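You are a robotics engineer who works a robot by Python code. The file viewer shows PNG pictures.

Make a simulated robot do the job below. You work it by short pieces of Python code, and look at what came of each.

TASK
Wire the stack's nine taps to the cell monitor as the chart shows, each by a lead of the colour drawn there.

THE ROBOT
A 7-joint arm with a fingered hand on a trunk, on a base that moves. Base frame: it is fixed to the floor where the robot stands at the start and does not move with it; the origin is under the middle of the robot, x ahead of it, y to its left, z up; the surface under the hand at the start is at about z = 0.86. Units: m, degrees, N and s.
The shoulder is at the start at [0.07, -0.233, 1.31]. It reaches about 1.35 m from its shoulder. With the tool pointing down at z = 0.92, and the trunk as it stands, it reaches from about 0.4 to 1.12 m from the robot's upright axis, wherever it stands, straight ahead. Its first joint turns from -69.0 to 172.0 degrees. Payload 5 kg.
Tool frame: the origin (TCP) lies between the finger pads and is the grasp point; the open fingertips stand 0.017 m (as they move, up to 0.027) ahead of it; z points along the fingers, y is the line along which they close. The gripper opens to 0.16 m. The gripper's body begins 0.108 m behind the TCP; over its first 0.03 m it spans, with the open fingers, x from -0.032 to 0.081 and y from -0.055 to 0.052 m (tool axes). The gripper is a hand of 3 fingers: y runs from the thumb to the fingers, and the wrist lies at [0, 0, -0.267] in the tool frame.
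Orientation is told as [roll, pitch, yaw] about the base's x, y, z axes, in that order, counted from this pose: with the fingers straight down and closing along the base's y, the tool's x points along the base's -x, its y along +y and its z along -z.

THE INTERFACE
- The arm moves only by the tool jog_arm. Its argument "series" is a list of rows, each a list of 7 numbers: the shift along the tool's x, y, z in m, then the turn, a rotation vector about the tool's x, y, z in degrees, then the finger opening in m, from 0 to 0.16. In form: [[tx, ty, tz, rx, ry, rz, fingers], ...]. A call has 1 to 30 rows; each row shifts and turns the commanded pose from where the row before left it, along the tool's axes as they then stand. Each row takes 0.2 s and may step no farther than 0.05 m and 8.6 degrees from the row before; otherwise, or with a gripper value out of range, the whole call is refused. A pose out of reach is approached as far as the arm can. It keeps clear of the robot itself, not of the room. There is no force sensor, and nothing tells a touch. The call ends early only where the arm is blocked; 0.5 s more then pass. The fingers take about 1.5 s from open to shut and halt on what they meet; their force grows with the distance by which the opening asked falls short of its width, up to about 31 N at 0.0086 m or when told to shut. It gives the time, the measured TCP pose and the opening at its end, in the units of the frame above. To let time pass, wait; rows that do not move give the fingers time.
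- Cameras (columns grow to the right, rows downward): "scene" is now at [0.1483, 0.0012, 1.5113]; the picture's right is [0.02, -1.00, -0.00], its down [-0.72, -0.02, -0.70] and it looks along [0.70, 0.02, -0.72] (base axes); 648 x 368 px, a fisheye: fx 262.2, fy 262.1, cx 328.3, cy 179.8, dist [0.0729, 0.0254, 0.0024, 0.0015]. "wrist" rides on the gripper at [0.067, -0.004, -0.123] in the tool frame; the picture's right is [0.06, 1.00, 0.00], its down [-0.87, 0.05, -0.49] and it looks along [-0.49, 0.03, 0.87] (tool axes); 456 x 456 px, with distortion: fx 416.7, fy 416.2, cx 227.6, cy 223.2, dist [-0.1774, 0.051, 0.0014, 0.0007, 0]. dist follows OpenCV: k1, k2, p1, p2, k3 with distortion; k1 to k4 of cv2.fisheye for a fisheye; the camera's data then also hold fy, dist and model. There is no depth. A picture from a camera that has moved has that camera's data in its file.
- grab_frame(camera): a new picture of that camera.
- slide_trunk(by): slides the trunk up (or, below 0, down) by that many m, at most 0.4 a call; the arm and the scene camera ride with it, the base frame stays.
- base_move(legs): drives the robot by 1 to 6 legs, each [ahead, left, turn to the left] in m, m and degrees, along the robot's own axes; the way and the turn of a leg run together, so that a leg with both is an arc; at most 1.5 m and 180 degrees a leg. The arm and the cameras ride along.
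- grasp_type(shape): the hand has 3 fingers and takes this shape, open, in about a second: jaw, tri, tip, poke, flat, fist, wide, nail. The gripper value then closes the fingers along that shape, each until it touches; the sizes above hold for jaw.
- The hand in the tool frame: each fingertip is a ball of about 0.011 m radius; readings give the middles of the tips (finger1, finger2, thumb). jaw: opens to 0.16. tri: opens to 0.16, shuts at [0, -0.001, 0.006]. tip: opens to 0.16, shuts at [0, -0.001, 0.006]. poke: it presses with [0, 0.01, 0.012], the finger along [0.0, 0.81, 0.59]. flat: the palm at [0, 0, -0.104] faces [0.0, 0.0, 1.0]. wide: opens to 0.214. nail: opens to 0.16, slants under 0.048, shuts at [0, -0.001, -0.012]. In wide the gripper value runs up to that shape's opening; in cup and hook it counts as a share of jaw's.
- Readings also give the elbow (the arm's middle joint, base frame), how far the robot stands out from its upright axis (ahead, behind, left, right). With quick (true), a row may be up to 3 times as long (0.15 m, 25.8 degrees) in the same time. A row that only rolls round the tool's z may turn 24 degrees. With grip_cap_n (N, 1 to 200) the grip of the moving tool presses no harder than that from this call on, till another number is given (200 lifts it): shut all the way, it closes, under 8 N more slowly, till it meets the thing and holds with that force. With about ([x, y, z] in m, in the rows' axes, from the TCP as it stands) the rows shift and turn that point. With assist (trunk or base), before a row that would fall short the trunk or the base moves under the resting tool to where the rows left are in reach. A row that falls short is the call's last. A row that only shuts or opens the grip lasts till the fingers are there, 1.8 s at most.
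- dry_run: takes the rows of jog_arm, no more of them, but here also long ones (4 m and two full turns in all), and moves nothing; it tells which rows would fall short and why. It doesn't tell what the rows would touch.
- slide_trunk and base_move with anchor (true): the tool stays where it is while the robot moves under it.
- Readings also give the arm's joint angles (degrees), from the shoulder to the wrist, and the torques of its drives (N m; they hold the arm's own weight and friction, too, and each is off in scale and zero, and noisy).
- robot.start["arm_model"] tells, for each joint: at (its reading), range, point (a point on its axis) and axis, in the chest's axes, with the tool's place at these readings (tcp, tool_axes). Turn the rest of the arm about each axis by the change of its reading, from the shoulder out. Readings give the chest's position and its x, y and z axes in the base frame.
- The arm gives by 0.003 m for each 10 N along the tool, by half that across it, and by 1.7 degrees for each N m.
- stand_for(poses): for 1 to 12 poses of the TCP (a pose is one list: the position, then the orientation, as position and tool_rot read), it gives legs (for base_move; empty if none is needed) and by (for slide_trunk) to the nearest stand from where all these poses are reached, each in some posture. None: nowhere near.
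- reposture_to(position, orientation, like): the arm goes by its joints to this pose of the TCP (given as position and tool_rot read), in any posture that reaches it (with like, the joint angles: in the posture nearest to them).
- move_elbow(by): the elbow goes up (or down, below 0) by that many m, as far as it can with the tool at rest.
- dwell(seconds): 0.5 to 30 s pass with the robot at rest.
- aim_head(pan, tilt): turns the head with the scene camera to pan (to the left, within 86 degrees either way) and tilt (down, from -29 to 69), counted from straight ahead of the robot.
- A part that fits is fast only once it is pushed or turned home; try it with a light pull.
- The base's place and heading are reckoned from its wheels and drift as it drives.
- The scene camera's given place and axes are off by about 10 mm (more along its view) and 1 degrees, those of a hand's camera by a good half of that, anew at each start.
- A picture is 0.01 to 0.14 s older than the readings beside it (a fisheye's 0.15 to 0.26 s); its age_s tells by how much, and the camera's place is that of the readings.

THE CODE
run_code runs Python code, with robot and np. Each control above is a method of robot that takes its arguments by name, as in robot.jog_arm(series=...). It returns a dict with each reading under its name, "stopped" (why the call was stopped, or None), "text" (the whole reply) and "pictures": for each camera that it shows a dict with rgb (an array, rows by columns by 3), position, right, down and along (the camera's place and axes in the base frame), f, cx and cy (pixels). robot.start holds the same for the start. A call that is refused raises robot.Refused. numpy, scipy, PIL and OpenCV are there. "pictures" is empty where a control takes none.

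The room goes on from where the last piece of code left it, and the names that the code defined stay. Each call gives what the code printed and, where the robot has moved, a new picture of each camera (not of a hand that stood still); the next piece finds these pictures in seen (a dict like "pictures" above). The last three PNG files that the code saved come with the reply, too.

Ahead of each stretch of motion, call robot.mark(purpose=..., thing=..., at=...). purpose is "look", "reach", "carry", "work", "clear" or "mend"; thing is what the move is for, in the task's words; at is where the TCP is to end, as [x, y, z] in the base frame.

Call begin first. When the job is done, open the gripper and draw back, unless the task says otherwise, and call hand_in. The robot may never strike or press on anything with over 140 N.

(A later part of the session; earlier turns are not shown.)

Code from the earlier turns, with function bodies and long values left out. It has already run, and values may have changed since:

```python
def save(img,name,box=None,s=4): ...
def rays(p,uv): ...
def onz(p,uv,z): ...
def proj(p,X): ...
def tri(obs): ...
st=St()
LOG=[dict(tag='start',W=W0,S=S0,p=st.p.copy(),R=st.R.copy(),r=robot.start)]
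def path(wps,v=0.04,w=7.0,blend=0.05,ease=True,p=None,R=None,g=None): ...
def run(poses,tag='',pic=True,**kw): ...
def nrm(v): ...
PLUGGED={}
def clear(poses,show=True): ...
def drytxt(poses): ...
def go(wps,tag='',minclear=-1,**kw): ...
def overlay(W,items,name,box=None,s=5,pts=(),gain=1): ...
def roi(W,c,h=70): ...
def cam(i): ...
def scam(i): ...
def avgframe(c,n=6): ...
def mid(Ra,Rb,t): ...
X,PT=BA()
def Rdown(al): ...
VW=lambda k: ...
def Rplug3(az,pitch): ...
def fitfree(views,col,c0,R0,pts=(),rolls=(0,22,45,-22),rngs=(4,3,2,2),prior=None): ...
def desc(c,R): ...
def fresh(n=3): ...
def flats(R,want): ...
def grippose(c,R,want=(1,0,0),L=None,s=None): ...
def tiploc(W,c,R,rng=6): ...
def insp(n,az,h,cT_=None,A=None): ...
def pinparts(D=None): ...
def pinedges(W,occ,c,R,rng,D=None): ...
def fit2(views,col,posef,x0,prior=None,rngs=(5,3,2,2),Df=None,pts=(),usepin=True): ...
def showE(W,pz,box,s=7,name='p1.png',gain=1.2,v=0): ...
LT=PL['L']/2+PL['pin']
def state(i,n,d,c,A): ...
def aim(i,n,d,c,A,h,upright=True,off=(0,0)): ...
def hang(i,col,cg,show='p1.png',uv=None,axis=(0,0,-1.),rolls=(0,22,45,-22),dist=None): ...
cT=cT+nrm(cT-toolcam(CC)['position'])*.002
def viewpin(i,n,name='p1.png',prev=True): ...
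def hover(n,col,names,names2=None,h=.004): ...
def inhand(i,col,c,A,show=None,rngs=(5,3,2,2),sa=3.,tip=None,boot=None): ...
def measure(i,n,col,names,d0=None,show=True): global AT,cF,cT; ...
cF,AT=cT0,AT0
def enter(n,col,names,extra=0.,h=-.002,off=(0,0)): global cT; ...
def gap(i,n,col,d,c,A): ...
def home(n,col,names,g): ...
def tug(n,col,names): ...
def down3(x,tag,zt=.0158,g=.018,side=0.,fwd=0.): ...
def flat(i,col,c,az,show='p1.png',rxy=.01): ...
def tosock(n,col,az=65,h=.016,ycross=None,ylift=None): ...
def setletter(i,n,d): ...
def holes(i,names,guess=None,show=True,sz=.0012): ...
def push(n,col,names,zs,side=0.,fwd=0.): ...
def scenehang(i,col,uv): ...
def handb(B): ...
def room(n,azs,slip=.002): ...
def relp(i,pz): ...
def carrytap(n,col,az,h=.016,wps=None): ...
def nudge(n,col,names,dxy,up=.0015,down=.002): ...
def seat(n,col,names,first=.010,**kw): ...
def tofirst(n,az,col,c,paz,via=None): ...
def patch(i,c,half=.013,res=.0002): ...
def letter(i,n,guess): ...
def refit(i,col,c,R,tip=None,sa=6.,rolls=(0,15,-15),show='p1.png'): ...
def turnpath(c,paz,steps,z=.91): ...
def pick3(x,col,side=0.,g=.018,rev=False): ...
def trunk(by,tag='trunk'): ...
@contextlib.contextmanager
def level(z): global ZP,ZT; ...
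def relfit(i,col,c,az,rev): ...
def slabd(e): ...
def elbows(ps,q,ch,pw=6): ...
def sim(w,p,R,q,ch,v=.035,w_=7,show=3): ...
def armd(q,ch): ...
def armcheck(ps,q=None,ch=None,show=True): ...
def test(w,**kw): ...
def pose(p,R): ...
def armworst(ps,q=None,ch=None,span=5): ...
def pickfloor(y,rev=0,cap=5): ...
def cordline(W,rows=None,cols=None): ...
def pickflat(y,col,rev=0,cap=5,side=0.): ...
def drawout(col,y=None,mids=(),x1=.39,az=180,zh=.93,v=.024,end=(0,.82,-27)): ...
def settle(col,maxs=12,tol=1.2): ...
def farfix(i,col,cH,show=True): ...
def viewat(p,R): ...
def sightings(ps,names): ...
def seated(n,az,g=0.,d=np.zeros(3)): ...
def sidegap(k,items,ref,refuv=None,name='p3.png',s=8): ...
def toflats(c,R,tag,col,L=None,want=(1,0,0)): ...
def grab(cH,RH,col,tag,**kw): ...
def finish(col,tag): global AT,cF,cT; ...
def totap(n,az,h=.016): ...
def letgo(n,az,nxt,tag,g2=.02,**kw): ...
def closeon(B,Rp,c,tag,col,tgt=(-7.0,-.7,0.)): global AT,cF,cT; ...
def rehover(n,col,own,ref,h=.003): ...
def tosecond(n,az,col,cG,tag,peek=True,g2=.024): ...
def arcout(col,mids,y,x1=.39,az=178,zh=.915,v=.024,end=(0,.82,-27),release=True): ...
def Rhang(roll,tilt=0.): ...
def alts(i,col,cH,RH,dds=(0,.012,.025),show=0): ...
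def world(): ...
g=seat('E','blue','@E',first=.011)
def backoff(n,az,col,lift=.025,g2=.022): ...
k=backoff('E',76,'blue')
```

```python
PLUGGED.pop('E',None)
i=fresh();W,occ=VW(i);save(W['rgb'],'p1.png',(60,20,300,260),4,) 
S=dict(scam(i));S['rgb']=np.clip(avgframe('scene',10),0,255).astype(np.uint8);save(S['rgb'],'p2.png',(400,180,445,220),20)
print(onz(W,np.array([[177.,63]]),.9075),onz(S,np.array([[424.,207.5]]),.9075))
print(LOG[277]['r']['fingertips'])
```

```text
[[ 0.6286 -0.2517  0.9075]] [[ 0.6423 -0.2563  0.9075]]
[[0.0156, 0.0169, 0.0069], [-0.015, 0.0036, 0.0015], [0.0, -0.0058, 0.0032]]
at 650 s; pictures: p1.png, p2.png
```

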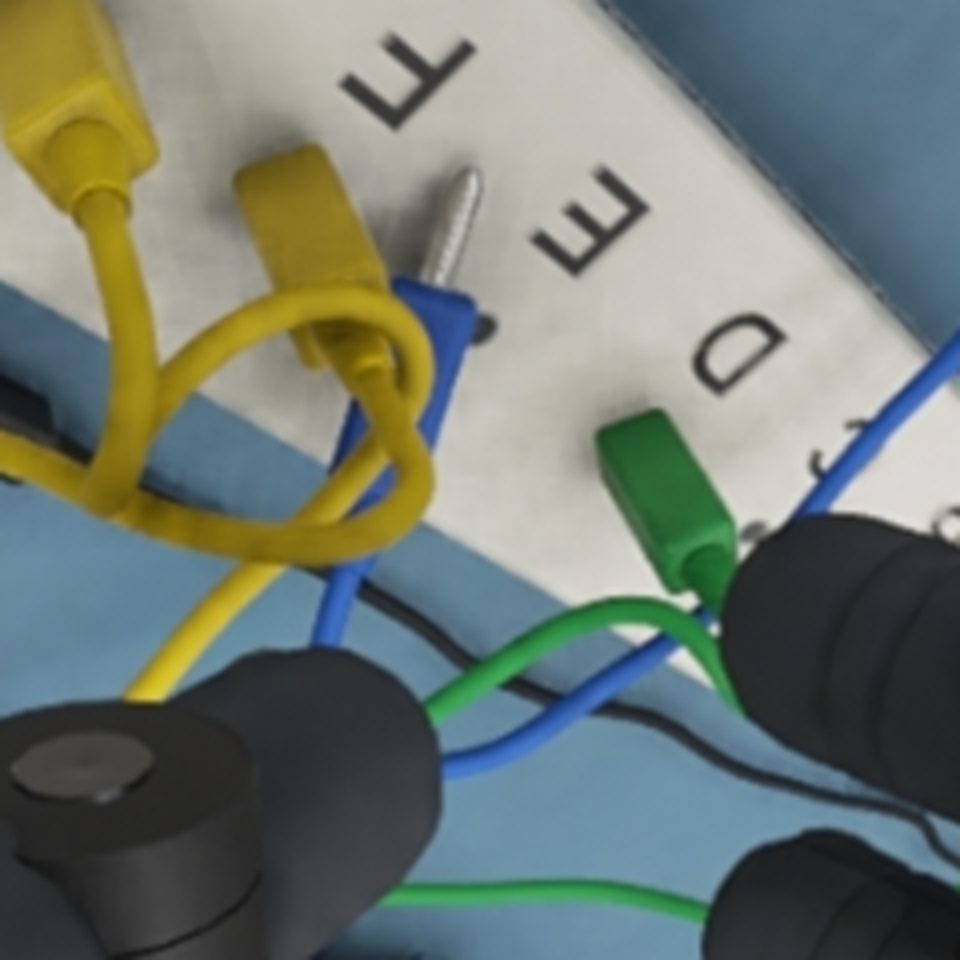

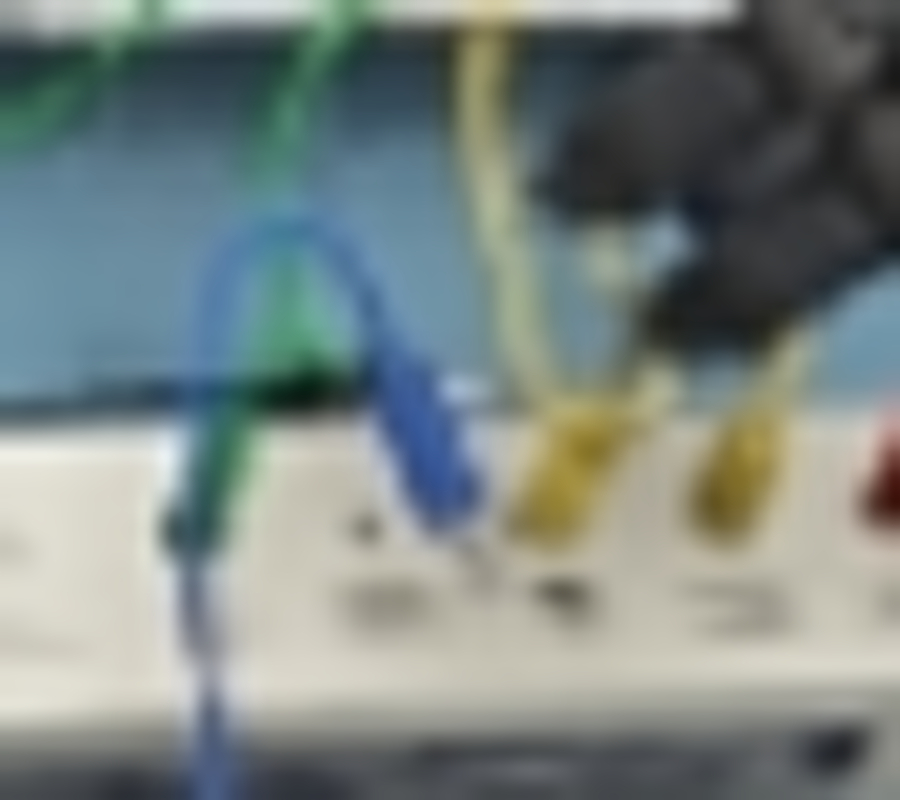

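```python
S2=dict(S);uE=np.array([400+367/20-.5,180+525/20-.5]);du=uE-proj(S2,PT['E'])[0];print('scene offset',du);S2['cx']+=du[0];S2['cy']+=du[1]
print('wrist E',proj(W,PT['E'])[0],np.array([60+482/4-.5,20+328/4-.5]))
def poly(P,n=200):
    P=np.array(P,float);s=np.r_[0,np.cumsum(np.linalg.norm(np.diff(P,axis=0),axis=1))];t=np.linspace(0,s[-1],n);return np.c_[np.interp(t,s,P[:,0]),np.interp(t,s,P[:,1])]
def trace(wp,sp,W,S2,dmin=.08,dmax=.35):
    sp=poly(sp)
    for u in wp:
        ds=np.arange(dmin,dmax,.0005);P=W['position']+rays(W,np.array([u],float))[0]*ds[:,None];q=proj(S2,P);e=np.linalg.norm(q[:,None]-sp[None],axis=2).min(1)
        j=[k for k in range(1,len(ds)-1) if e[k]<.5 and e[k]<=e[k-1] and e[k]<e[k+1]]
        print(np.round(u),[P[k].round(3).tolist() for k in j])
cw=lambda P:[(60+x/4-.5,20+y/4-.5) for x,y in P];cs=lambda P:[(400+x/20-.5,180+y/20-.5) for x,y in P]
trace(cw([(475,170),(435,290),(360,520),(322,648),(445,770),(490,760),(550,725),(610,685),(660,650),(705,618),(800,515),(850,455),(900,400),(958,343)]),cs([(490,585),(450,520),(390,350),(365,290),(335,240),(290,222),(240,240),(210,300),(197,380),(190,460),(188,560),(205,650),(212,790)]),W,S2)
print('green')
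trace(cw([(715,580),(740,710),(690,635),(630,605),(560,635),(490,680),(435,715)]),cs([(195,540),(240,400),(285,350),(320,350),(300,300),(278,200),(285,120),(330,10)]),W,S2)
print(W['position'])
```

```text
scene offset [ 0.2971 -1.7747]
wrist E [178.8174 101.5088] [180.  101.5]
[178.  62.] [[0.628, -0.252, 0.908], [0.638, -0.21, 0.852]]
[168.  92.] [[0.642, -0.245, 0.912], [0.654, -0.208, 0.865]]
[150. 150.] [[0.668, -0.236, 0.925], [0.683, -0.206, 0.892]]
[140. 182.] [[0.683, -0.23, 0.932], [0.696, -0.208, 0.909]]
[171. 212.] [[0.681, -0.216, 0.949], [0.681, -0.215, 0.948], [0.683, -0.211, 0.946], [0.684, -0.209, 0.944], [0.685, -0.209, 0.944], [0.685, -0.208, 0.943], [0.685, -0.207, 0.942], [0.686, -0.205, 0.941]]
[182. 210.] [[0.673, -0.218, 0.954], [0.681, -0.202, 0.942]]
[197. 201.] [[0.663, -0.219, 0.957], [0.672, -0.197, 0.94]]
[212. 191.] [[0.653, -0.22, 0.959], [0.663, -0.194, 0.939]]
[224. 182.] [[0.646, -0.22, 0.959], [0.654, -0.191, 0.937]]
[236. 174.] [[0.639, -0.221, 0.96], [0.647, -0.19, 0.937]]
[260. 148.] [[0.622, -0.223, 0.958], [0.628, -0.187, 0.93]]
[272. 133.] [[0.613, -0.224, 0.957], [0.617, -0.186, 0.927]]
[284. 120.] [[0.605, -0.226, 0.956], [0.607, -0.186, 0.924]]
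[299. 105.] [[0.596, -0.228, 0.957], [0.595, -0.186, 0.923]]
green
[238. 164.] [[0.641, -0.196, 0.937]]
[244. 197.] [[0.645, -0.205, 0.963]]
[232. 178.] [[0.647, -0.201, 0.946]]
[217. 171.] [[0.652, -0.202, 0.936]]
[200. 178.] [[0.659, -0.214, 0.942], [0.66, -0.21, 0.938]]
[182. 190.] [[0.67, -0.214, 0.941]]
[168. 198.] [[0.68, -0.214, 0.94]]
[ 0.5977 -0.3771  1.0765]
at 650 s; pictures: none, as the robot has not moved
```

```python
def tohang(col,cG,tag,purpose="reach",peek=False,z1=.975):
    Rg=np.array([[0,0,-1.],[0,1,0],[1,0,0]]).T;pg,Rh,Rp=grippose(cG,Rg);pre=pg+[-.055,0,.025];pb=st.p.copy();R=st.R
    robot.mark(purpose=purpose,thing="the %s lead's other plug, hanging at the edge"%col,at=list(pg))
    ps=path([((.50,pb[1]-.005,z1),mid(R,Rh,.3),.038),((.415,(pb[1]+pre[1])/2,.85),mid(R,Rh,.7),.038),(pre,Rh,.038)],v=.037,w=7,blend=.04)
    b=clear(ps);assert 'every row' in drytxt(ps) and min(v[0] for v in b.values())>.004
    if peek:
        j=int(np.argmin([abs(a[0][2]-.895) for a in ps]));run(ps[:j+1],tag+'side');st.side=fresh(5);ps=ps[j+1:]
    run(ps,tag);i=settle(col);return hang(i,col,cG)
cG=scenehang(i,'blue',(397,272))+[.006,0,-.012]
cH,RH=tohang('blue',cG,'b2b',purpose="mend",z1=1.0)
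al=alts(len(LOG)-1,'blue',cH,RH);save(LOG[-1]['S']['rgb'],'p3.png',(370,130,480,290),6)
```

```text
hanging plug near [[397. 272.]] [ 0.5022 -0.1859  0.6198]
rows 16 clear: {}
t 653.9 pos [0.4564, -0.1893, 0.6461] rot [19.4, -29.6, -31.6] open 0.0369 stop None q [52.1, 52.2, -120.2, 105.6, 11.9, -49.2, 35.8]
  idx 279 err mm [ 0.5827  0.6344 -1.7791] deg [-0.2036  0.1492  0.1736]
spread px 0.1
   (0.1, [91]) c [ 0.5044 -0.1861  0.6197] droop 86.2 az 207.6 left [ 0.41  0.91 -0.05]
   (0.11, [89]) c [ 0.5029 -0.1859  0.6204] droop 86.9 az 218.8 left [ 0.39  0.92 -0.05]
   (0.12, [91]) c [ 0.5038 -0.186   0.6199] droop 84.6 az 196.8 left [ 0.4   0.91 -0.06]
(0.1, [92]) c [ 0.5019 -0.1858  0.6209] droop 87.7 az 281.5 left [ 0.38  0.92 -0.03]
(0.11, [89]) c [ 0.5063 -0.1864  0.6187] droop 84.6 az 196.3 left [ 0.44  0.9  -0.06]
(0.17, [93]) c [ 0.4927 -0.1844  0.6271] droop 85.8 az 321.5 left [ 0.27  0.96 -0.03]
at 654 s; pictures: scene, wrist, p1.png, p2.png, p3.png
```

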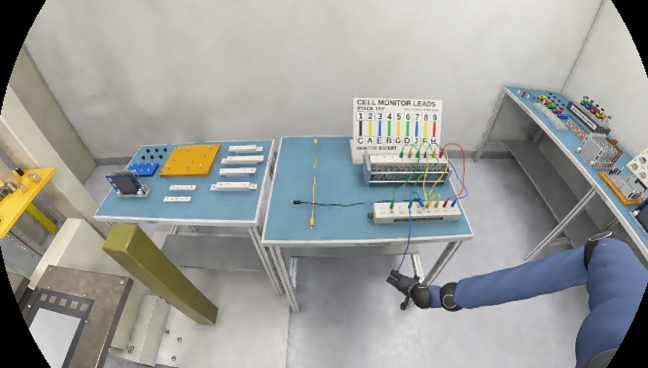

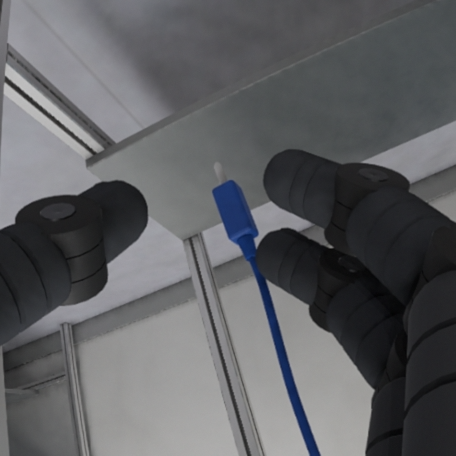

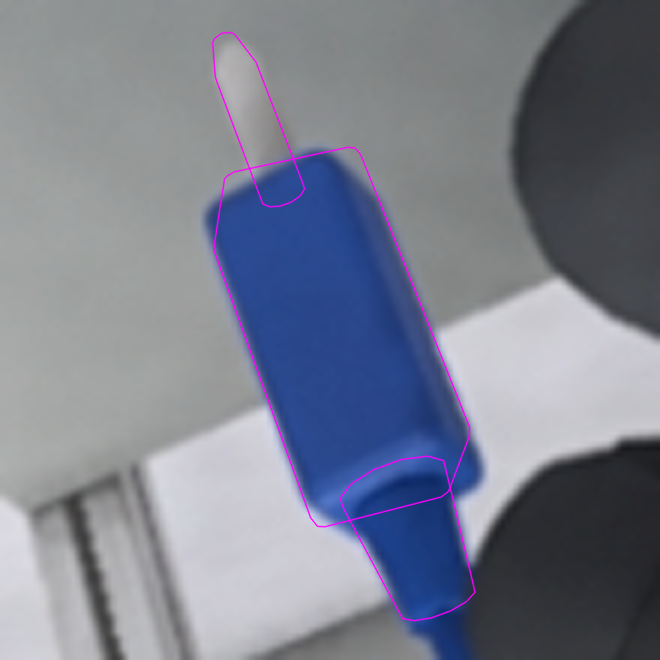

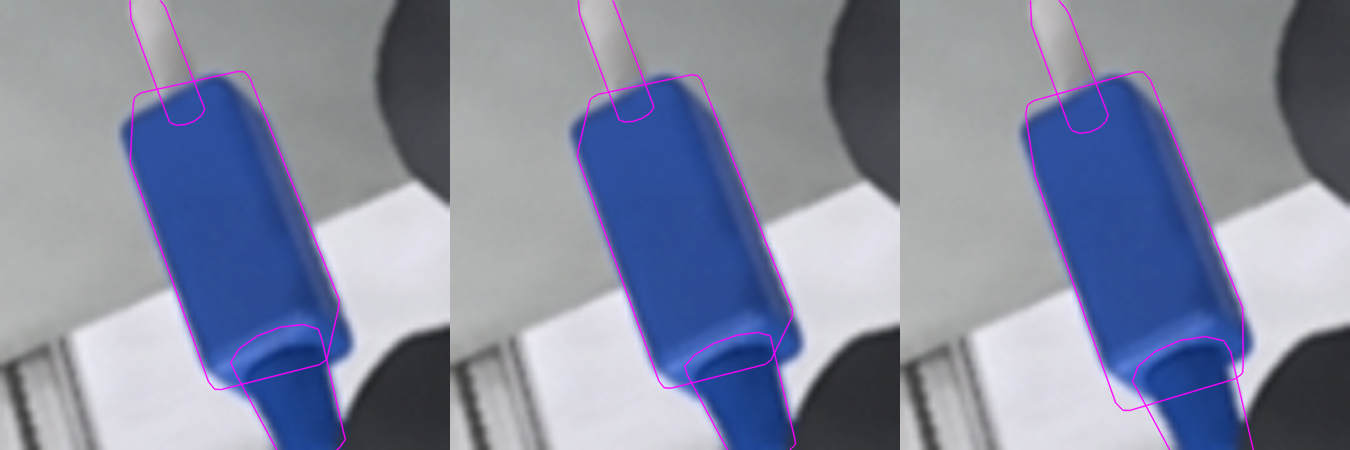

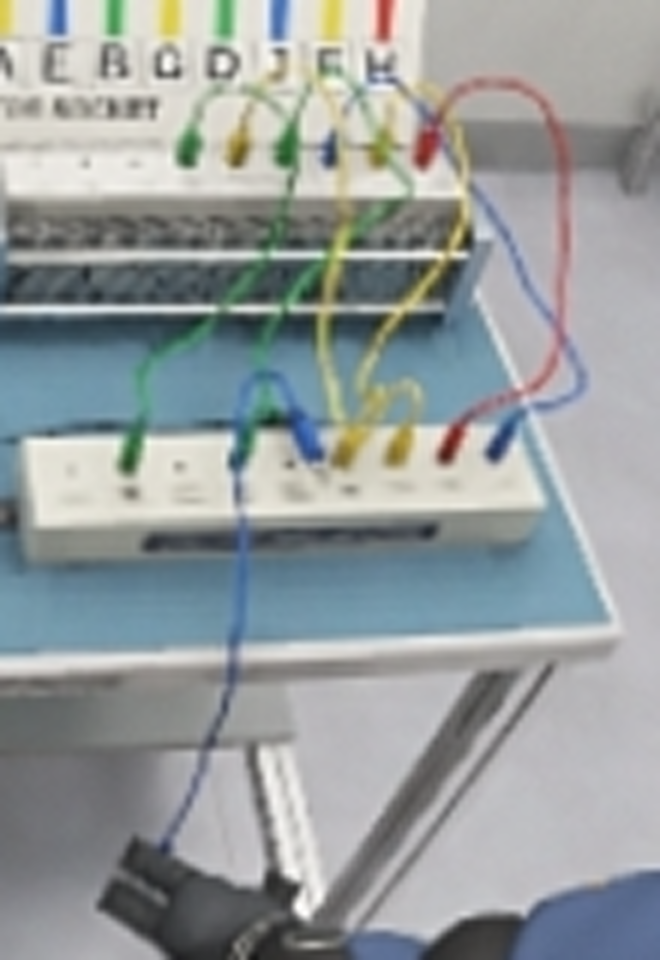

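```python
i=len(LOG)-1;W,occ=VW(i);out=[]
for ro in (-25,-15,-8,0):
    out+=fitfree([(W,occ)],'blue',cH,Rhang(ro),rolls=(0,),rngs=(4,3,3,2,2))
for a in out: print(a[1:3],desc(a[3],flats(a[4],np.array([1.,0,0]))))
out.sort(key=lambda a:a[0]);cH,RH=out[0][3],flats(out[0][4],np.array([1.,0,0]));overlay(W,[(cH,RH)],'p1.png',roi(W,cH,55),6,gain=1.2);
```

```text
(0.14, [90]) c [ 0.5    -0.1852  0.623 ] droop 87.7 az 255.6 left [-0.11  0.99 -0.04]
(0.13, [90]) c [ 0.5    -0.1852  0.623 ] droop 87.7 az 255.6 left [-0.11  0.99 -0.04]
(0.13, [90]) c [ 0.5    -0.1852  0.623 ] droop 87.7 az 255.7 left [-0.11  0.99 -0.04]
(0.13, [90]) c [ 0.5    -0.1852  0.623 ] droop 87.7 az 255.8 left [-0.11  0.99 -0.04]
at 654 s; pictures: p1.png
```

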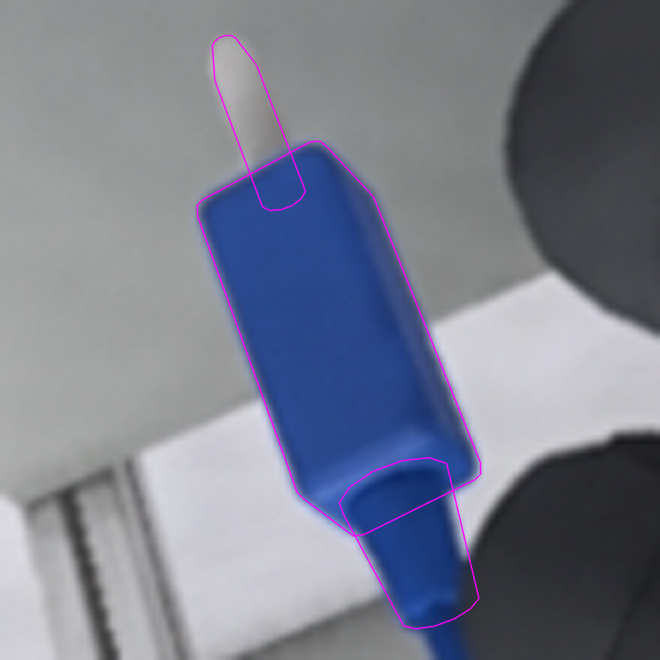

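```python
cH=cH+nrm(cH-W['position'])*.002
st.q0=-6;robot.mark(purpose="mend",thing="the blue lead's hanging plug",at=list(grippose(cH,RH)[0]))
c1,R1,B=grab(cH,RH,'blue','b2b')
```

```text
rows 4 clear: {}
t 655.0 pos [0.5043, -0.1873, 0.6381] rot [17.3, -29.9, -25.0] open 0.0369 stop None q [54.9, 50.2, -119.4, 100.9, 5.2, -44.0, 36.0]
  idx 280 err mm [-0.3707 -0.6277  0.9047] deg [ 0.2061  0.0668 -0.3243]
two (0.26, [93, 124]) c [ 0.5022 -0.1857  0.622 ] droop 87.6 az 235.2 left [-0.14  0.99 -0.03]
one (0.15, [125]) c [ 0.5015 -0.1856  0.6226] droop 87.6 az 237.6 left [-0.13  0.99 -0.03]
[[-11.3, 31.1, 6.6], [-2.9, -27.8, -5.9]]
shift [-0.3 -2.3 -0.3]
t 657.1 pos [0.5056, -0.1881, 0.638] rot [17.3, -29.9, -25.0] open 0.0035 stop None q [54.9, 50.4, -119.4, 100.8, 5.1, -43.8, 35.9]
  idx 281 err mm [0.952  0.9252 0.4401] deg [ 0.2061  0.0668 -0.3243]
[[0.0153, 0.0138, 0.006], [-0.0153, 0.0001, 0.0015], [0.0001, -0.0089, 0.0024]]
in hand 0.15 [70] [11.  -0.2  8.9] axis [ 0.378 -0.447  0.81 ] turn [ 3.2  0.3 -1.7] tip [ 21.7 -12.9  31.9] balls [[-7.0, 13.1, 0.6], [-5.5, -14.4, 1.0]]
at 657 s; pictures: scene, wrist, p2.png, p1.png
```

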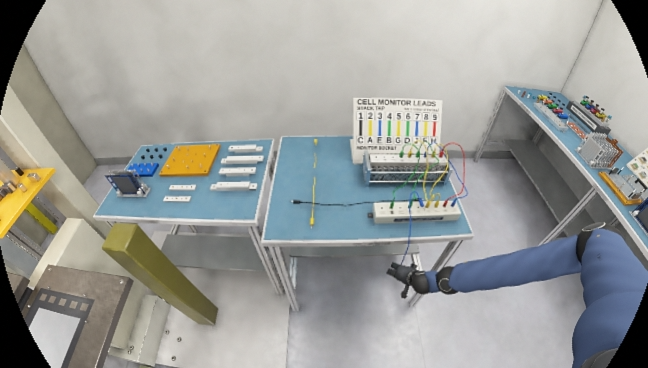

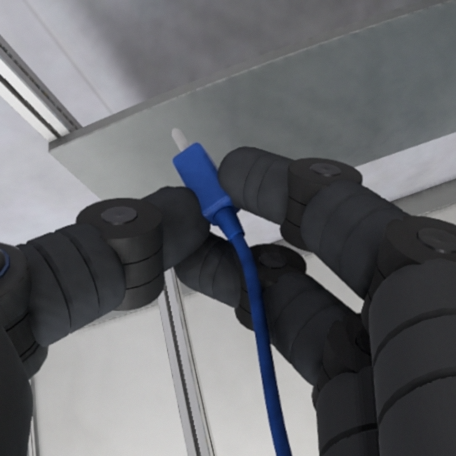

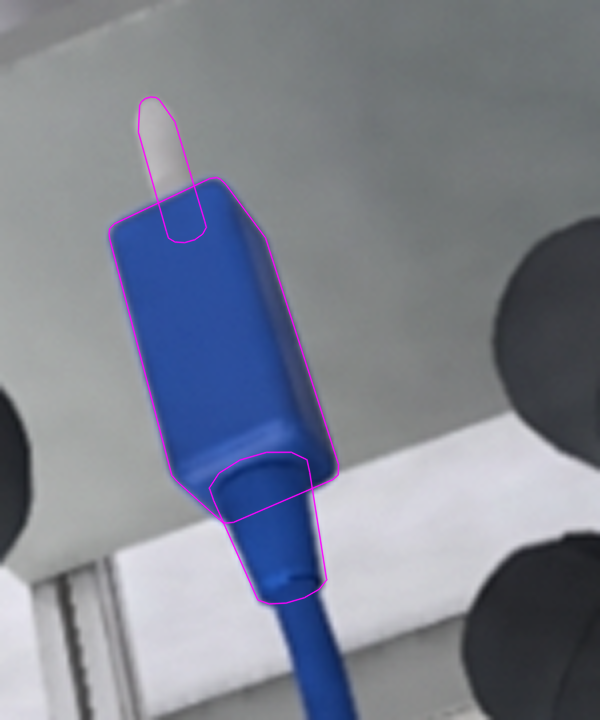

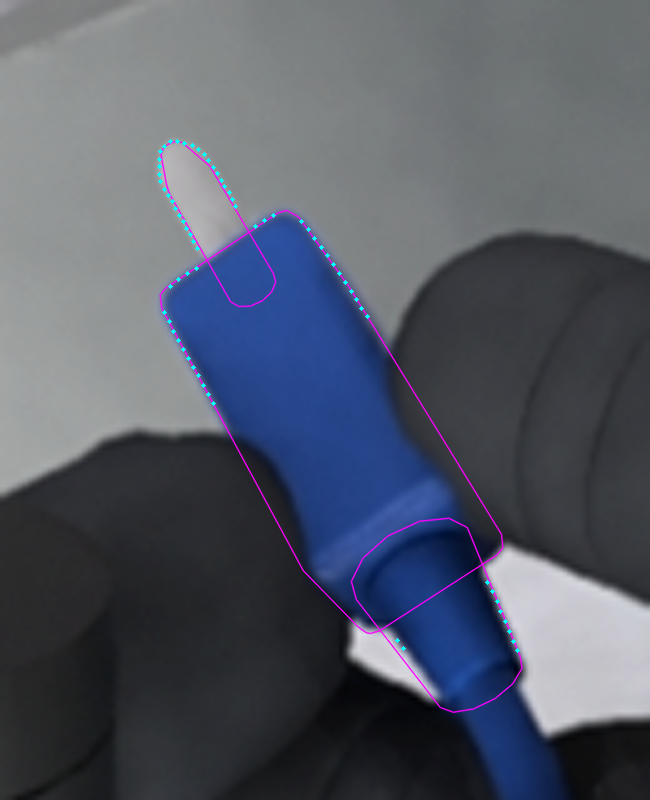

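```python
st.q0=-6.3
p0=st.p.copy();Rv=Rdown(172)
robot.mark(purpose="mend",thing="the blue lead, lifted clear of the monitor",at=[.60,-.225,1.385])
r=go([(p0+[-.035,0,.03],None,None),((.46,-.19,.95),mid(st.R,Rv,.4),None),((.55,-.21,1.18),Rv,None),((.615,-.225,1.27),Rv,None),((.60,-.225,1.385),Rv,None)],'b2lift',v=.034,w=6,blend=.04,minclear=.01)
i=fresh();save(LOG[i]['S']['rgb'],'p1.png',(370,40,500,250),5)
```

```text
rows 25 clear: {'table': (np.float64(28.5), 6, 2)}
t 663.3 pos [0.6036, -0.2231, 1.3853] rot [-0.1, 0.0, -8.0] open 0.0029 stop None q [139.2, 40.8, -130.8, 104.6, -76.8, 32.3, 62.5]
  idx 282 err mm [3.6 1.9 0.3] deg [-0.099   0.0139 -0.    ]
at 665 s; pictures: scene, wrist, p1.png
```

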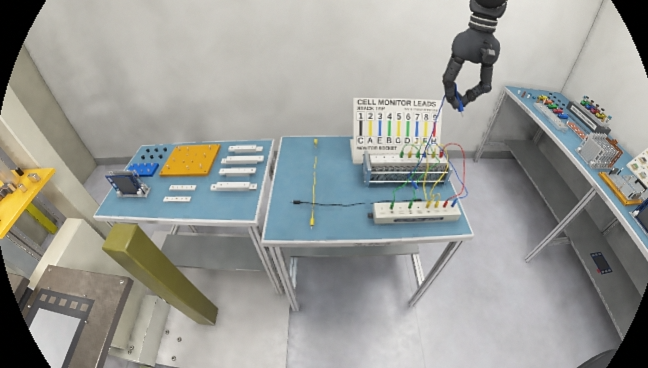

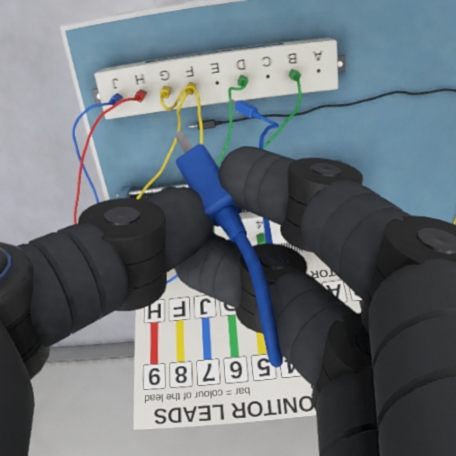

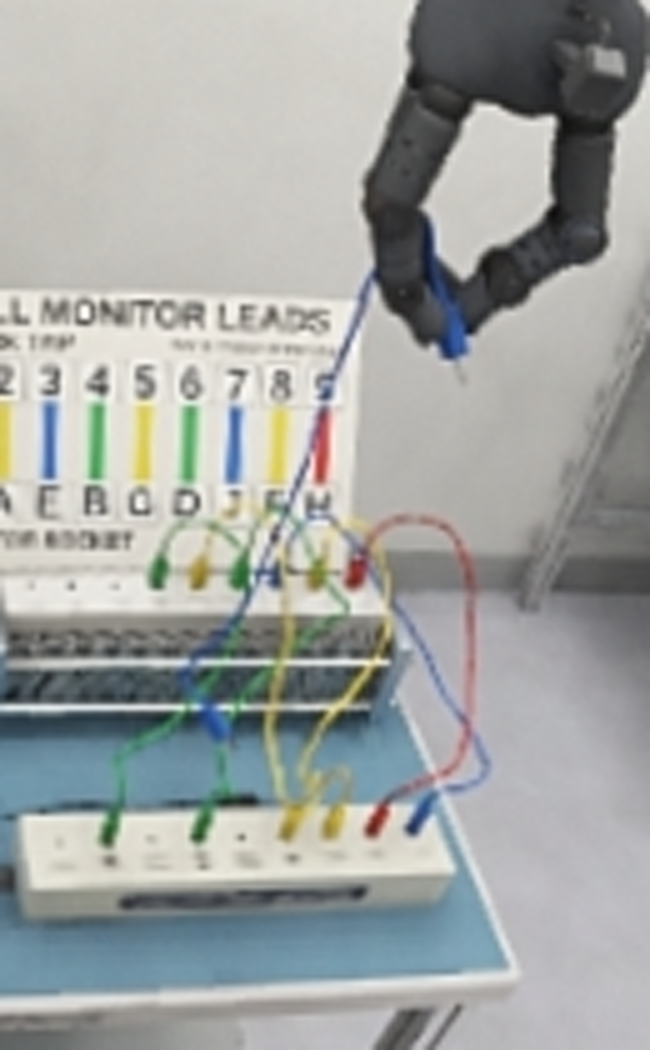

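```python
i=fresh();W=cam(i);save(W['rgb'],'p1.png',(150,50,330,170),6);S=scam(i);save(S['rgb'],'p2.png',(390,160,440,215),14)
print(tri([(W,(245,108)),(S,(413,184.5))]))
```

```text
(array([ 0.6603, -0.1925,  1.0164]), [array([2.8, 1.6]), array([0.9, 0.5])])
at 668 s; pictures: p1.png, p2.png
```

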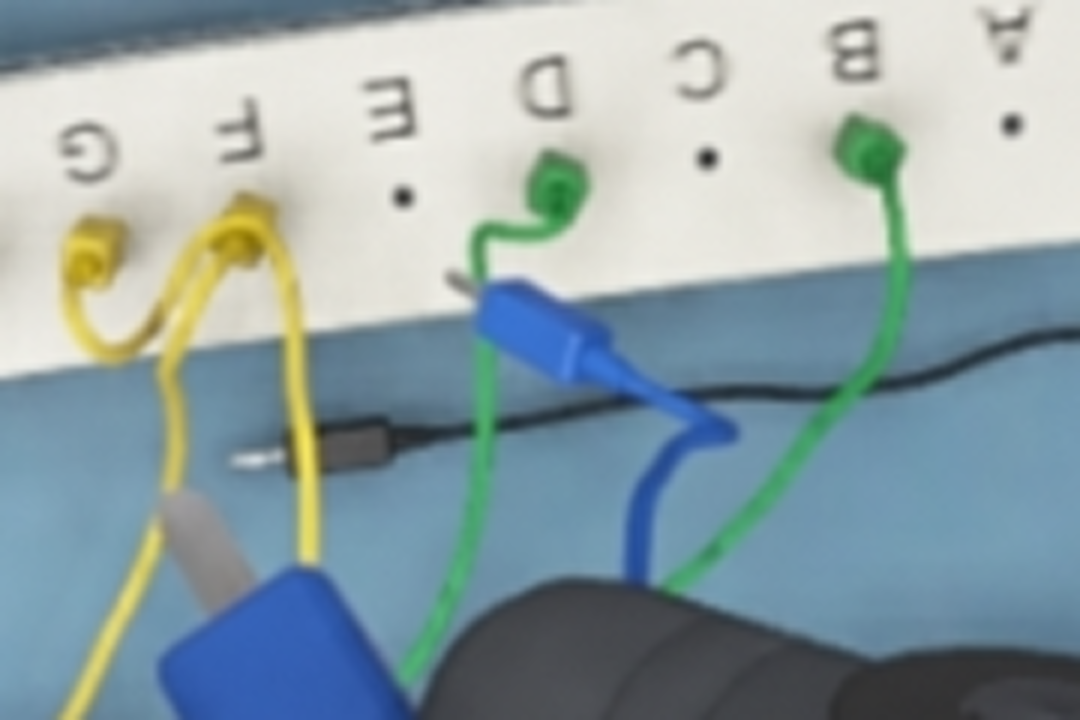

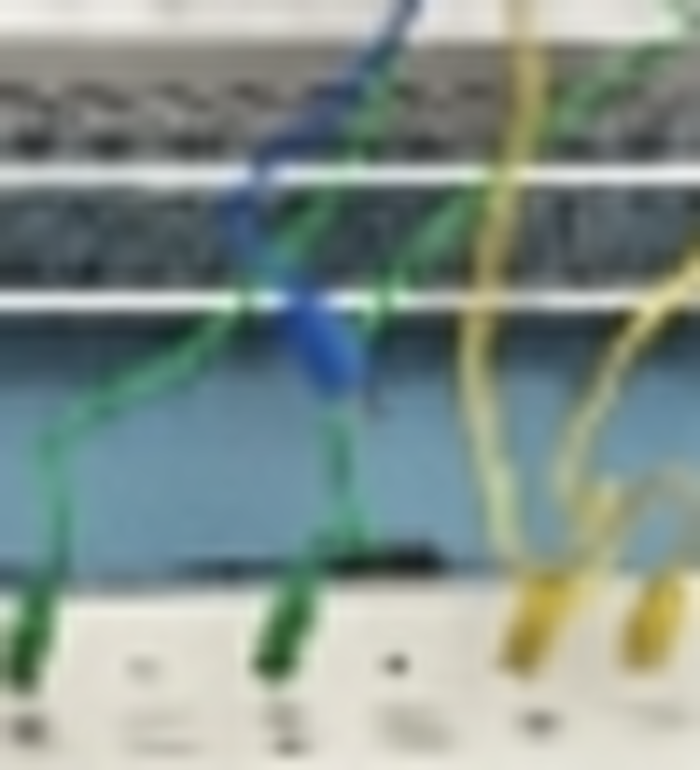

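```python
room('E',[71,76,81])
pI,RI=insp('E',76,.016);Rv=Rdown(172)
robot.mark(purpose="mend",thing="the blue lead's plug back to socket E",at=list(pI))
w=[((.44,-.22,1.36),mid(Rv,RI,.2),None),((.40,-.215,1.24),mid(Rv,RI,.5),None),((.455,-.21,1.04),RI,None),(pI+[-.05,.003,.02],RI,None),(pI,RI,None)]
r=go(w,'toE2',v=.035,w=6,blend=.04,minclear=.004);i=fresh()
overlay(cam(i),[],'p1.png',None,2,pts=[PT[k] for k in 'DEF']);save(LOG[i]['S']['rgb'],'p2.png',(370,130,480,290),6)
```

```text
71 {'panel': [7, 4, 1], 'F': [5, 6, 8], 'H': [40, 39, 39], 'D': [14, 7, 0], 'G': [19, 19, 19], 'B': [80, 74, 68]}
76 {'panel': [7, 4, 1], 'F': [8, 9, 11], 'H': [45, 44, 44], 'D': [13, 6, 0], 'G': [24, 24, 25], 'B': [80, 74, 68]}
81 {'panel': [7, 4, 1], 'F': [10, 12, 14], 'H': [50, 50, 50], 'D': [12, 5, -1], 'G': [29, 29, 29], 'B': [79, 74, 68]}
rows 22 clear: {'mon': (np.float64(33.8), 21, 3), 'pF': (np.float64(17.8), 21, 3), 'pD': (np.float64(24.1), 21, 2), 'pG': (np.float64(38.4), 21, 3)}
t 673.7 pos [0.6533, -0.2313, 0.9632] rot [28.9, -22.1, 38.7] open 0.0025 stop None q [94.2, 53.6, -123.4, 87.8, -39.4, 33.4, -3.2]
  idx 283 err mm [ 1.9595 -0.5011  0.0946] deg [-0.0758  0.1022  0.1083]
at 675 s; pictures: scene, wrist, p1.png, p2.png
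```

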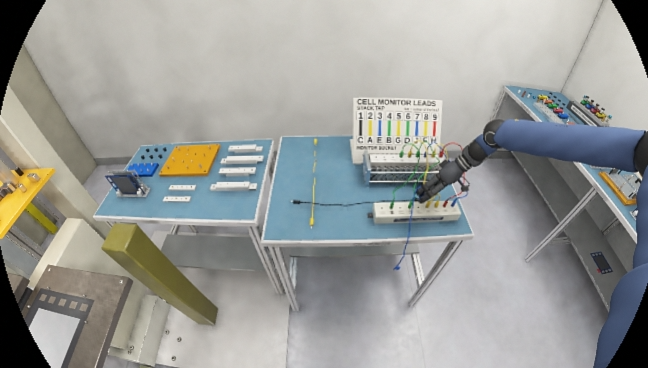

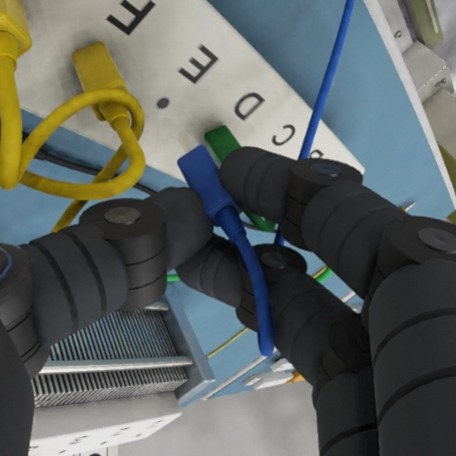

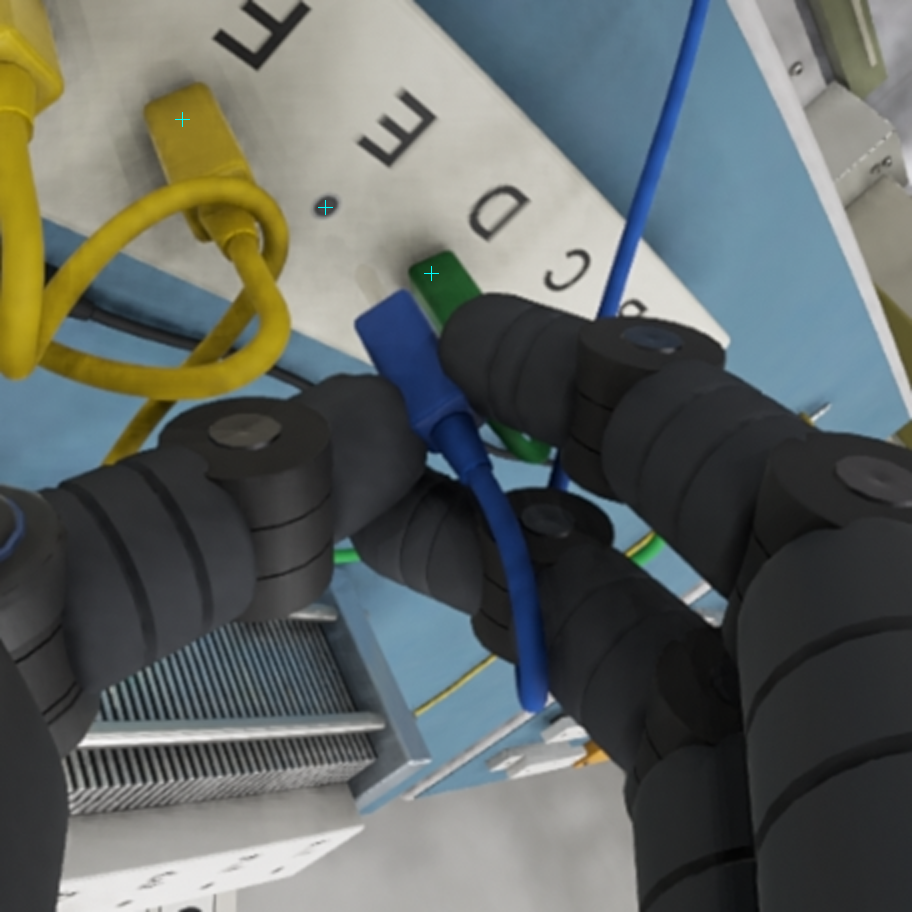

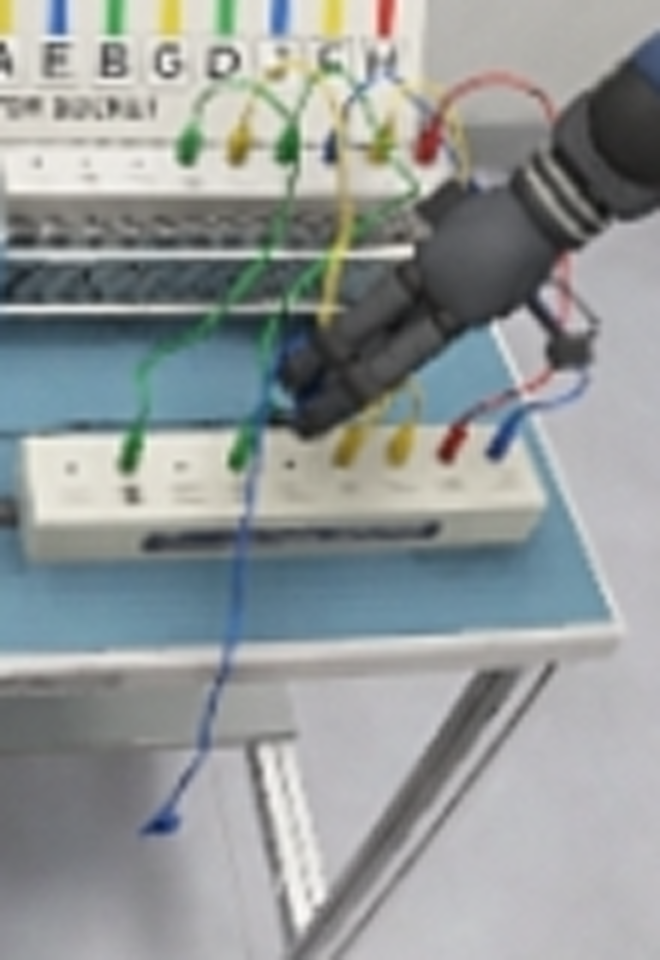

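```python
i=len(LOG)-1;d,ob=holes(i,'E');p,R=aim(i,'E',d,cT,AT,.004)
robot.mark(purpose="work",thing="the blue plug into socket E",at=list(p-[0,0,.02]))
go([(p+[0,0,.003],R,None),(p,R,None)],'Ehov',v=.008,w=3,blend=0)
i=fresh();d=measure(i,'E','blue','E',d);state(i,'E',d,cT,AT);viewpin(i,'E');setletter(i,'E',d)
```

```text
E [162.4 102.8] area 98 contrast 106
  offset mm [-0.16 -0.15 -0.  ] res [[0.0, 0.0]]
tip-hole mm [ 1.4 -0.2 15.8] tilt deg [-0.1 -0.1]
rows 3 clear: {'mon': (np.float64(22.0), 2, 3), 'pF': (np.float64(10.4), 2, 3), 'pD': (np.float64(12.7), 2, 2), 'pG': (np.float64(30.9), 2, 3)}
t 676.5 pos [0.653, -0.2309, 0.9509] rot [29.1, -22.2, 38.6] open 0.0025 stop None q [93.0, 53.3, -123.3, 87.2, -38.8, 33.2, -3.5]
  idx 284 err mm [ 3.1551 -0.1941 -0.4687] deg [0.0253 0.2761 0.0842]
   E [172.1 122.3] area 98 contrast 134
  offset mm [-0.18  0.32  0.  ] res [[-0.0, -0.0]]
in hand 0.17 [64] [10.2  1.   9.5] axis [ 0.34  -0.422  0.84 ] turn [ 3.  -3.1  0.3] tip [ 19.8 -11.   33.3] balls [[-6.6, 12.7, 0.7], [-6.1, -14.4, 1.5]]
tip-hole mm [0.8 2.8 4.1] tilt deg [0.4 3.1]
letter at [-20.9  -0.4   0. ] area 73
at 677 s; pictures: scene, wrist, p1.png
```

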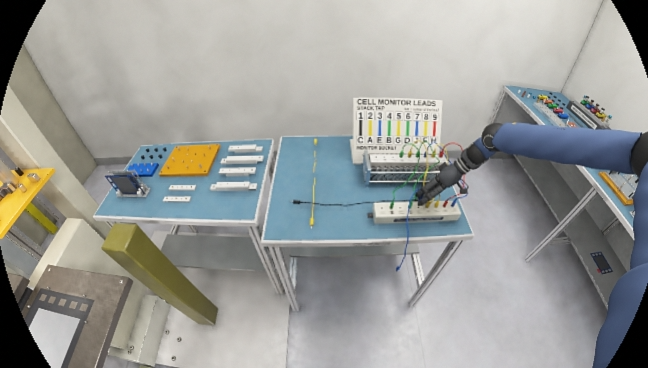

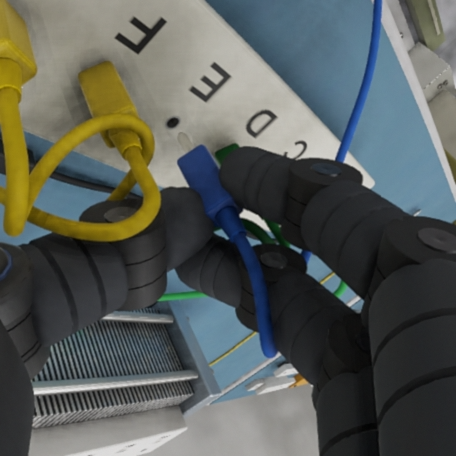

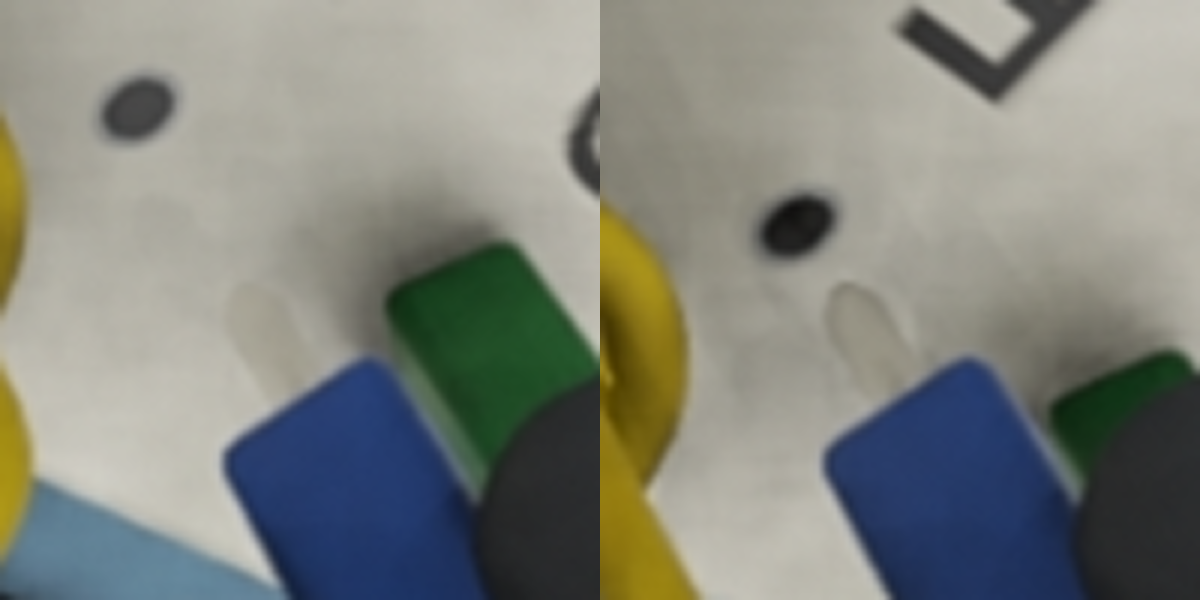

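```python
def straighten(n,col,own,frac=.7,h=.0025,letter_=False):
    i=len(LOG)-1;p,R=aim(i,n,st.d,cT,AT,h,upright=True)
    Rm=mid(st.R,R,frac);tipT=cT+AT[:,0]*LT;p=p+R@tipT-Rm@tipT
    run([((p+st.p)/2,mid(st.R,Rm,.5),0),(p,Rm,0)],n+'hov2');i=fresh();d=measure(i,n,col,own,st.d);e=state(i,n,d,cT,AT)[0]
    if letter_: setletter(i,n,d)
    viewpin(i,n);return e
e=straighten('E','blue','E',letter_=True)
```

```text
tip-hole mm [0.8 2.8 4.1] tilt deg [0.4 3.1]
t 677.6 pos [0.6516, -0.2313, 0.9481] rot [27.4, -20.8, 39.2] open 0.0025 stop None q [94.8, 52.6, -125.5, 87.9, -38.5, 32.0, -2.4]
  idx 285 err mm [ 2.3071  0.6148 -1.6937] deg [0.0832 0.0878 0.0541]
   E [177.1 129.5] area 84 contrast 116
  offset mm [-0.34  0.17  0.  ] res [[-0.0, 0.0]]
in hand 0.2 [70] [10.2  1.   9.9] axis [ 0.336 -0.417  0.845] turn [-2.1 -0.4  0.2] tip [ 19.7 -10.8  33.9] balls [[-6.9, 12.6, 0.9], [-6.6, -14.5, 0.7]]
tip-hole mm [0.1 0.8 1.6] tilt deg [0.2 1.6]
letter at [-20.8  -0.3   0. ] area 72
at 678 s; pictures: scene, wrist, p1.png
```

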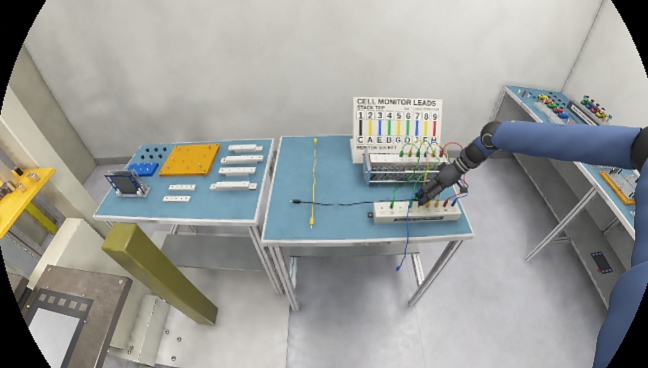

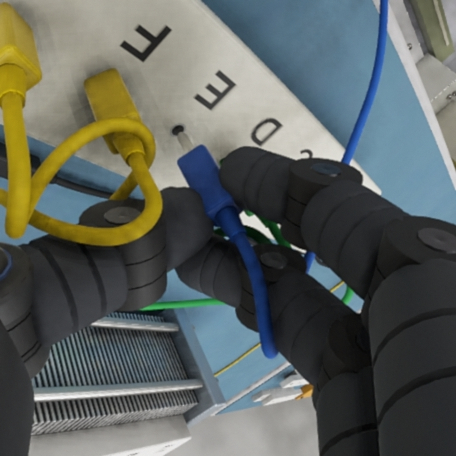

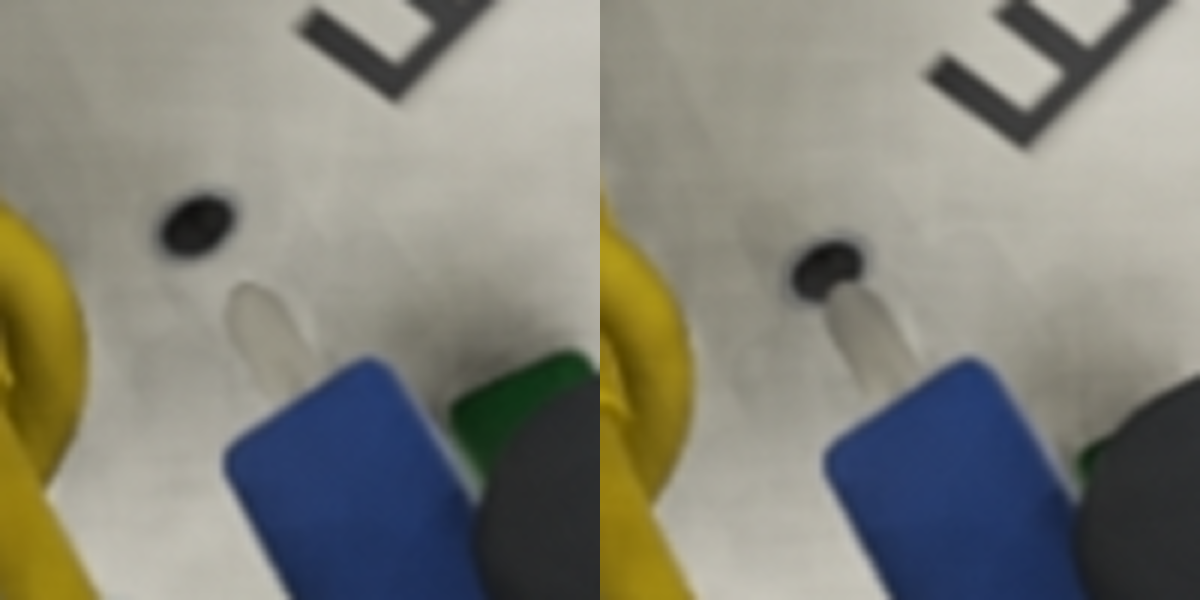

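```python
enter('E','blue','@E')
```

```text
tip-hole mm [0.1 0.8 1.6] tilt deg [0.2 1.6]
move [-0.1 -0.8 -3.6]
t 678.9 pos [0.6528, -0.2316, 0.9457] rot [27.4, -20.7, 39.2] open 0.0025 stop None q [94.5, 52.5, -125.5, 87.7, -38.4, 32.0, -2.6]
  idx 286 err mm [ 3.5829  1.1143 -0.4487] deg [0.0201 0.1654 0.054 ]
   letter area 73 of 72
in hand 0.2 [66] [10.4  1.   9.6] axis [ 0.319 -0.407  0.856] turn [ 0.6 -1.3  0.1] tip [ 19.4 -10.6  33.9] balls [[-6.7, 12.6, 1.3], [-6.3, -14.5, 1.4]]
[[0.014, 0.0145, 0.0069], [-0.0153, 0.0001, 0.0015], [-0.0005, -0.0078, 0.0021]] [45.77, 2.14, 12.39, -4.65, 2.35, 0.46, 0.17]
at 681 s; pictures: scene, wrist, p1.png
```

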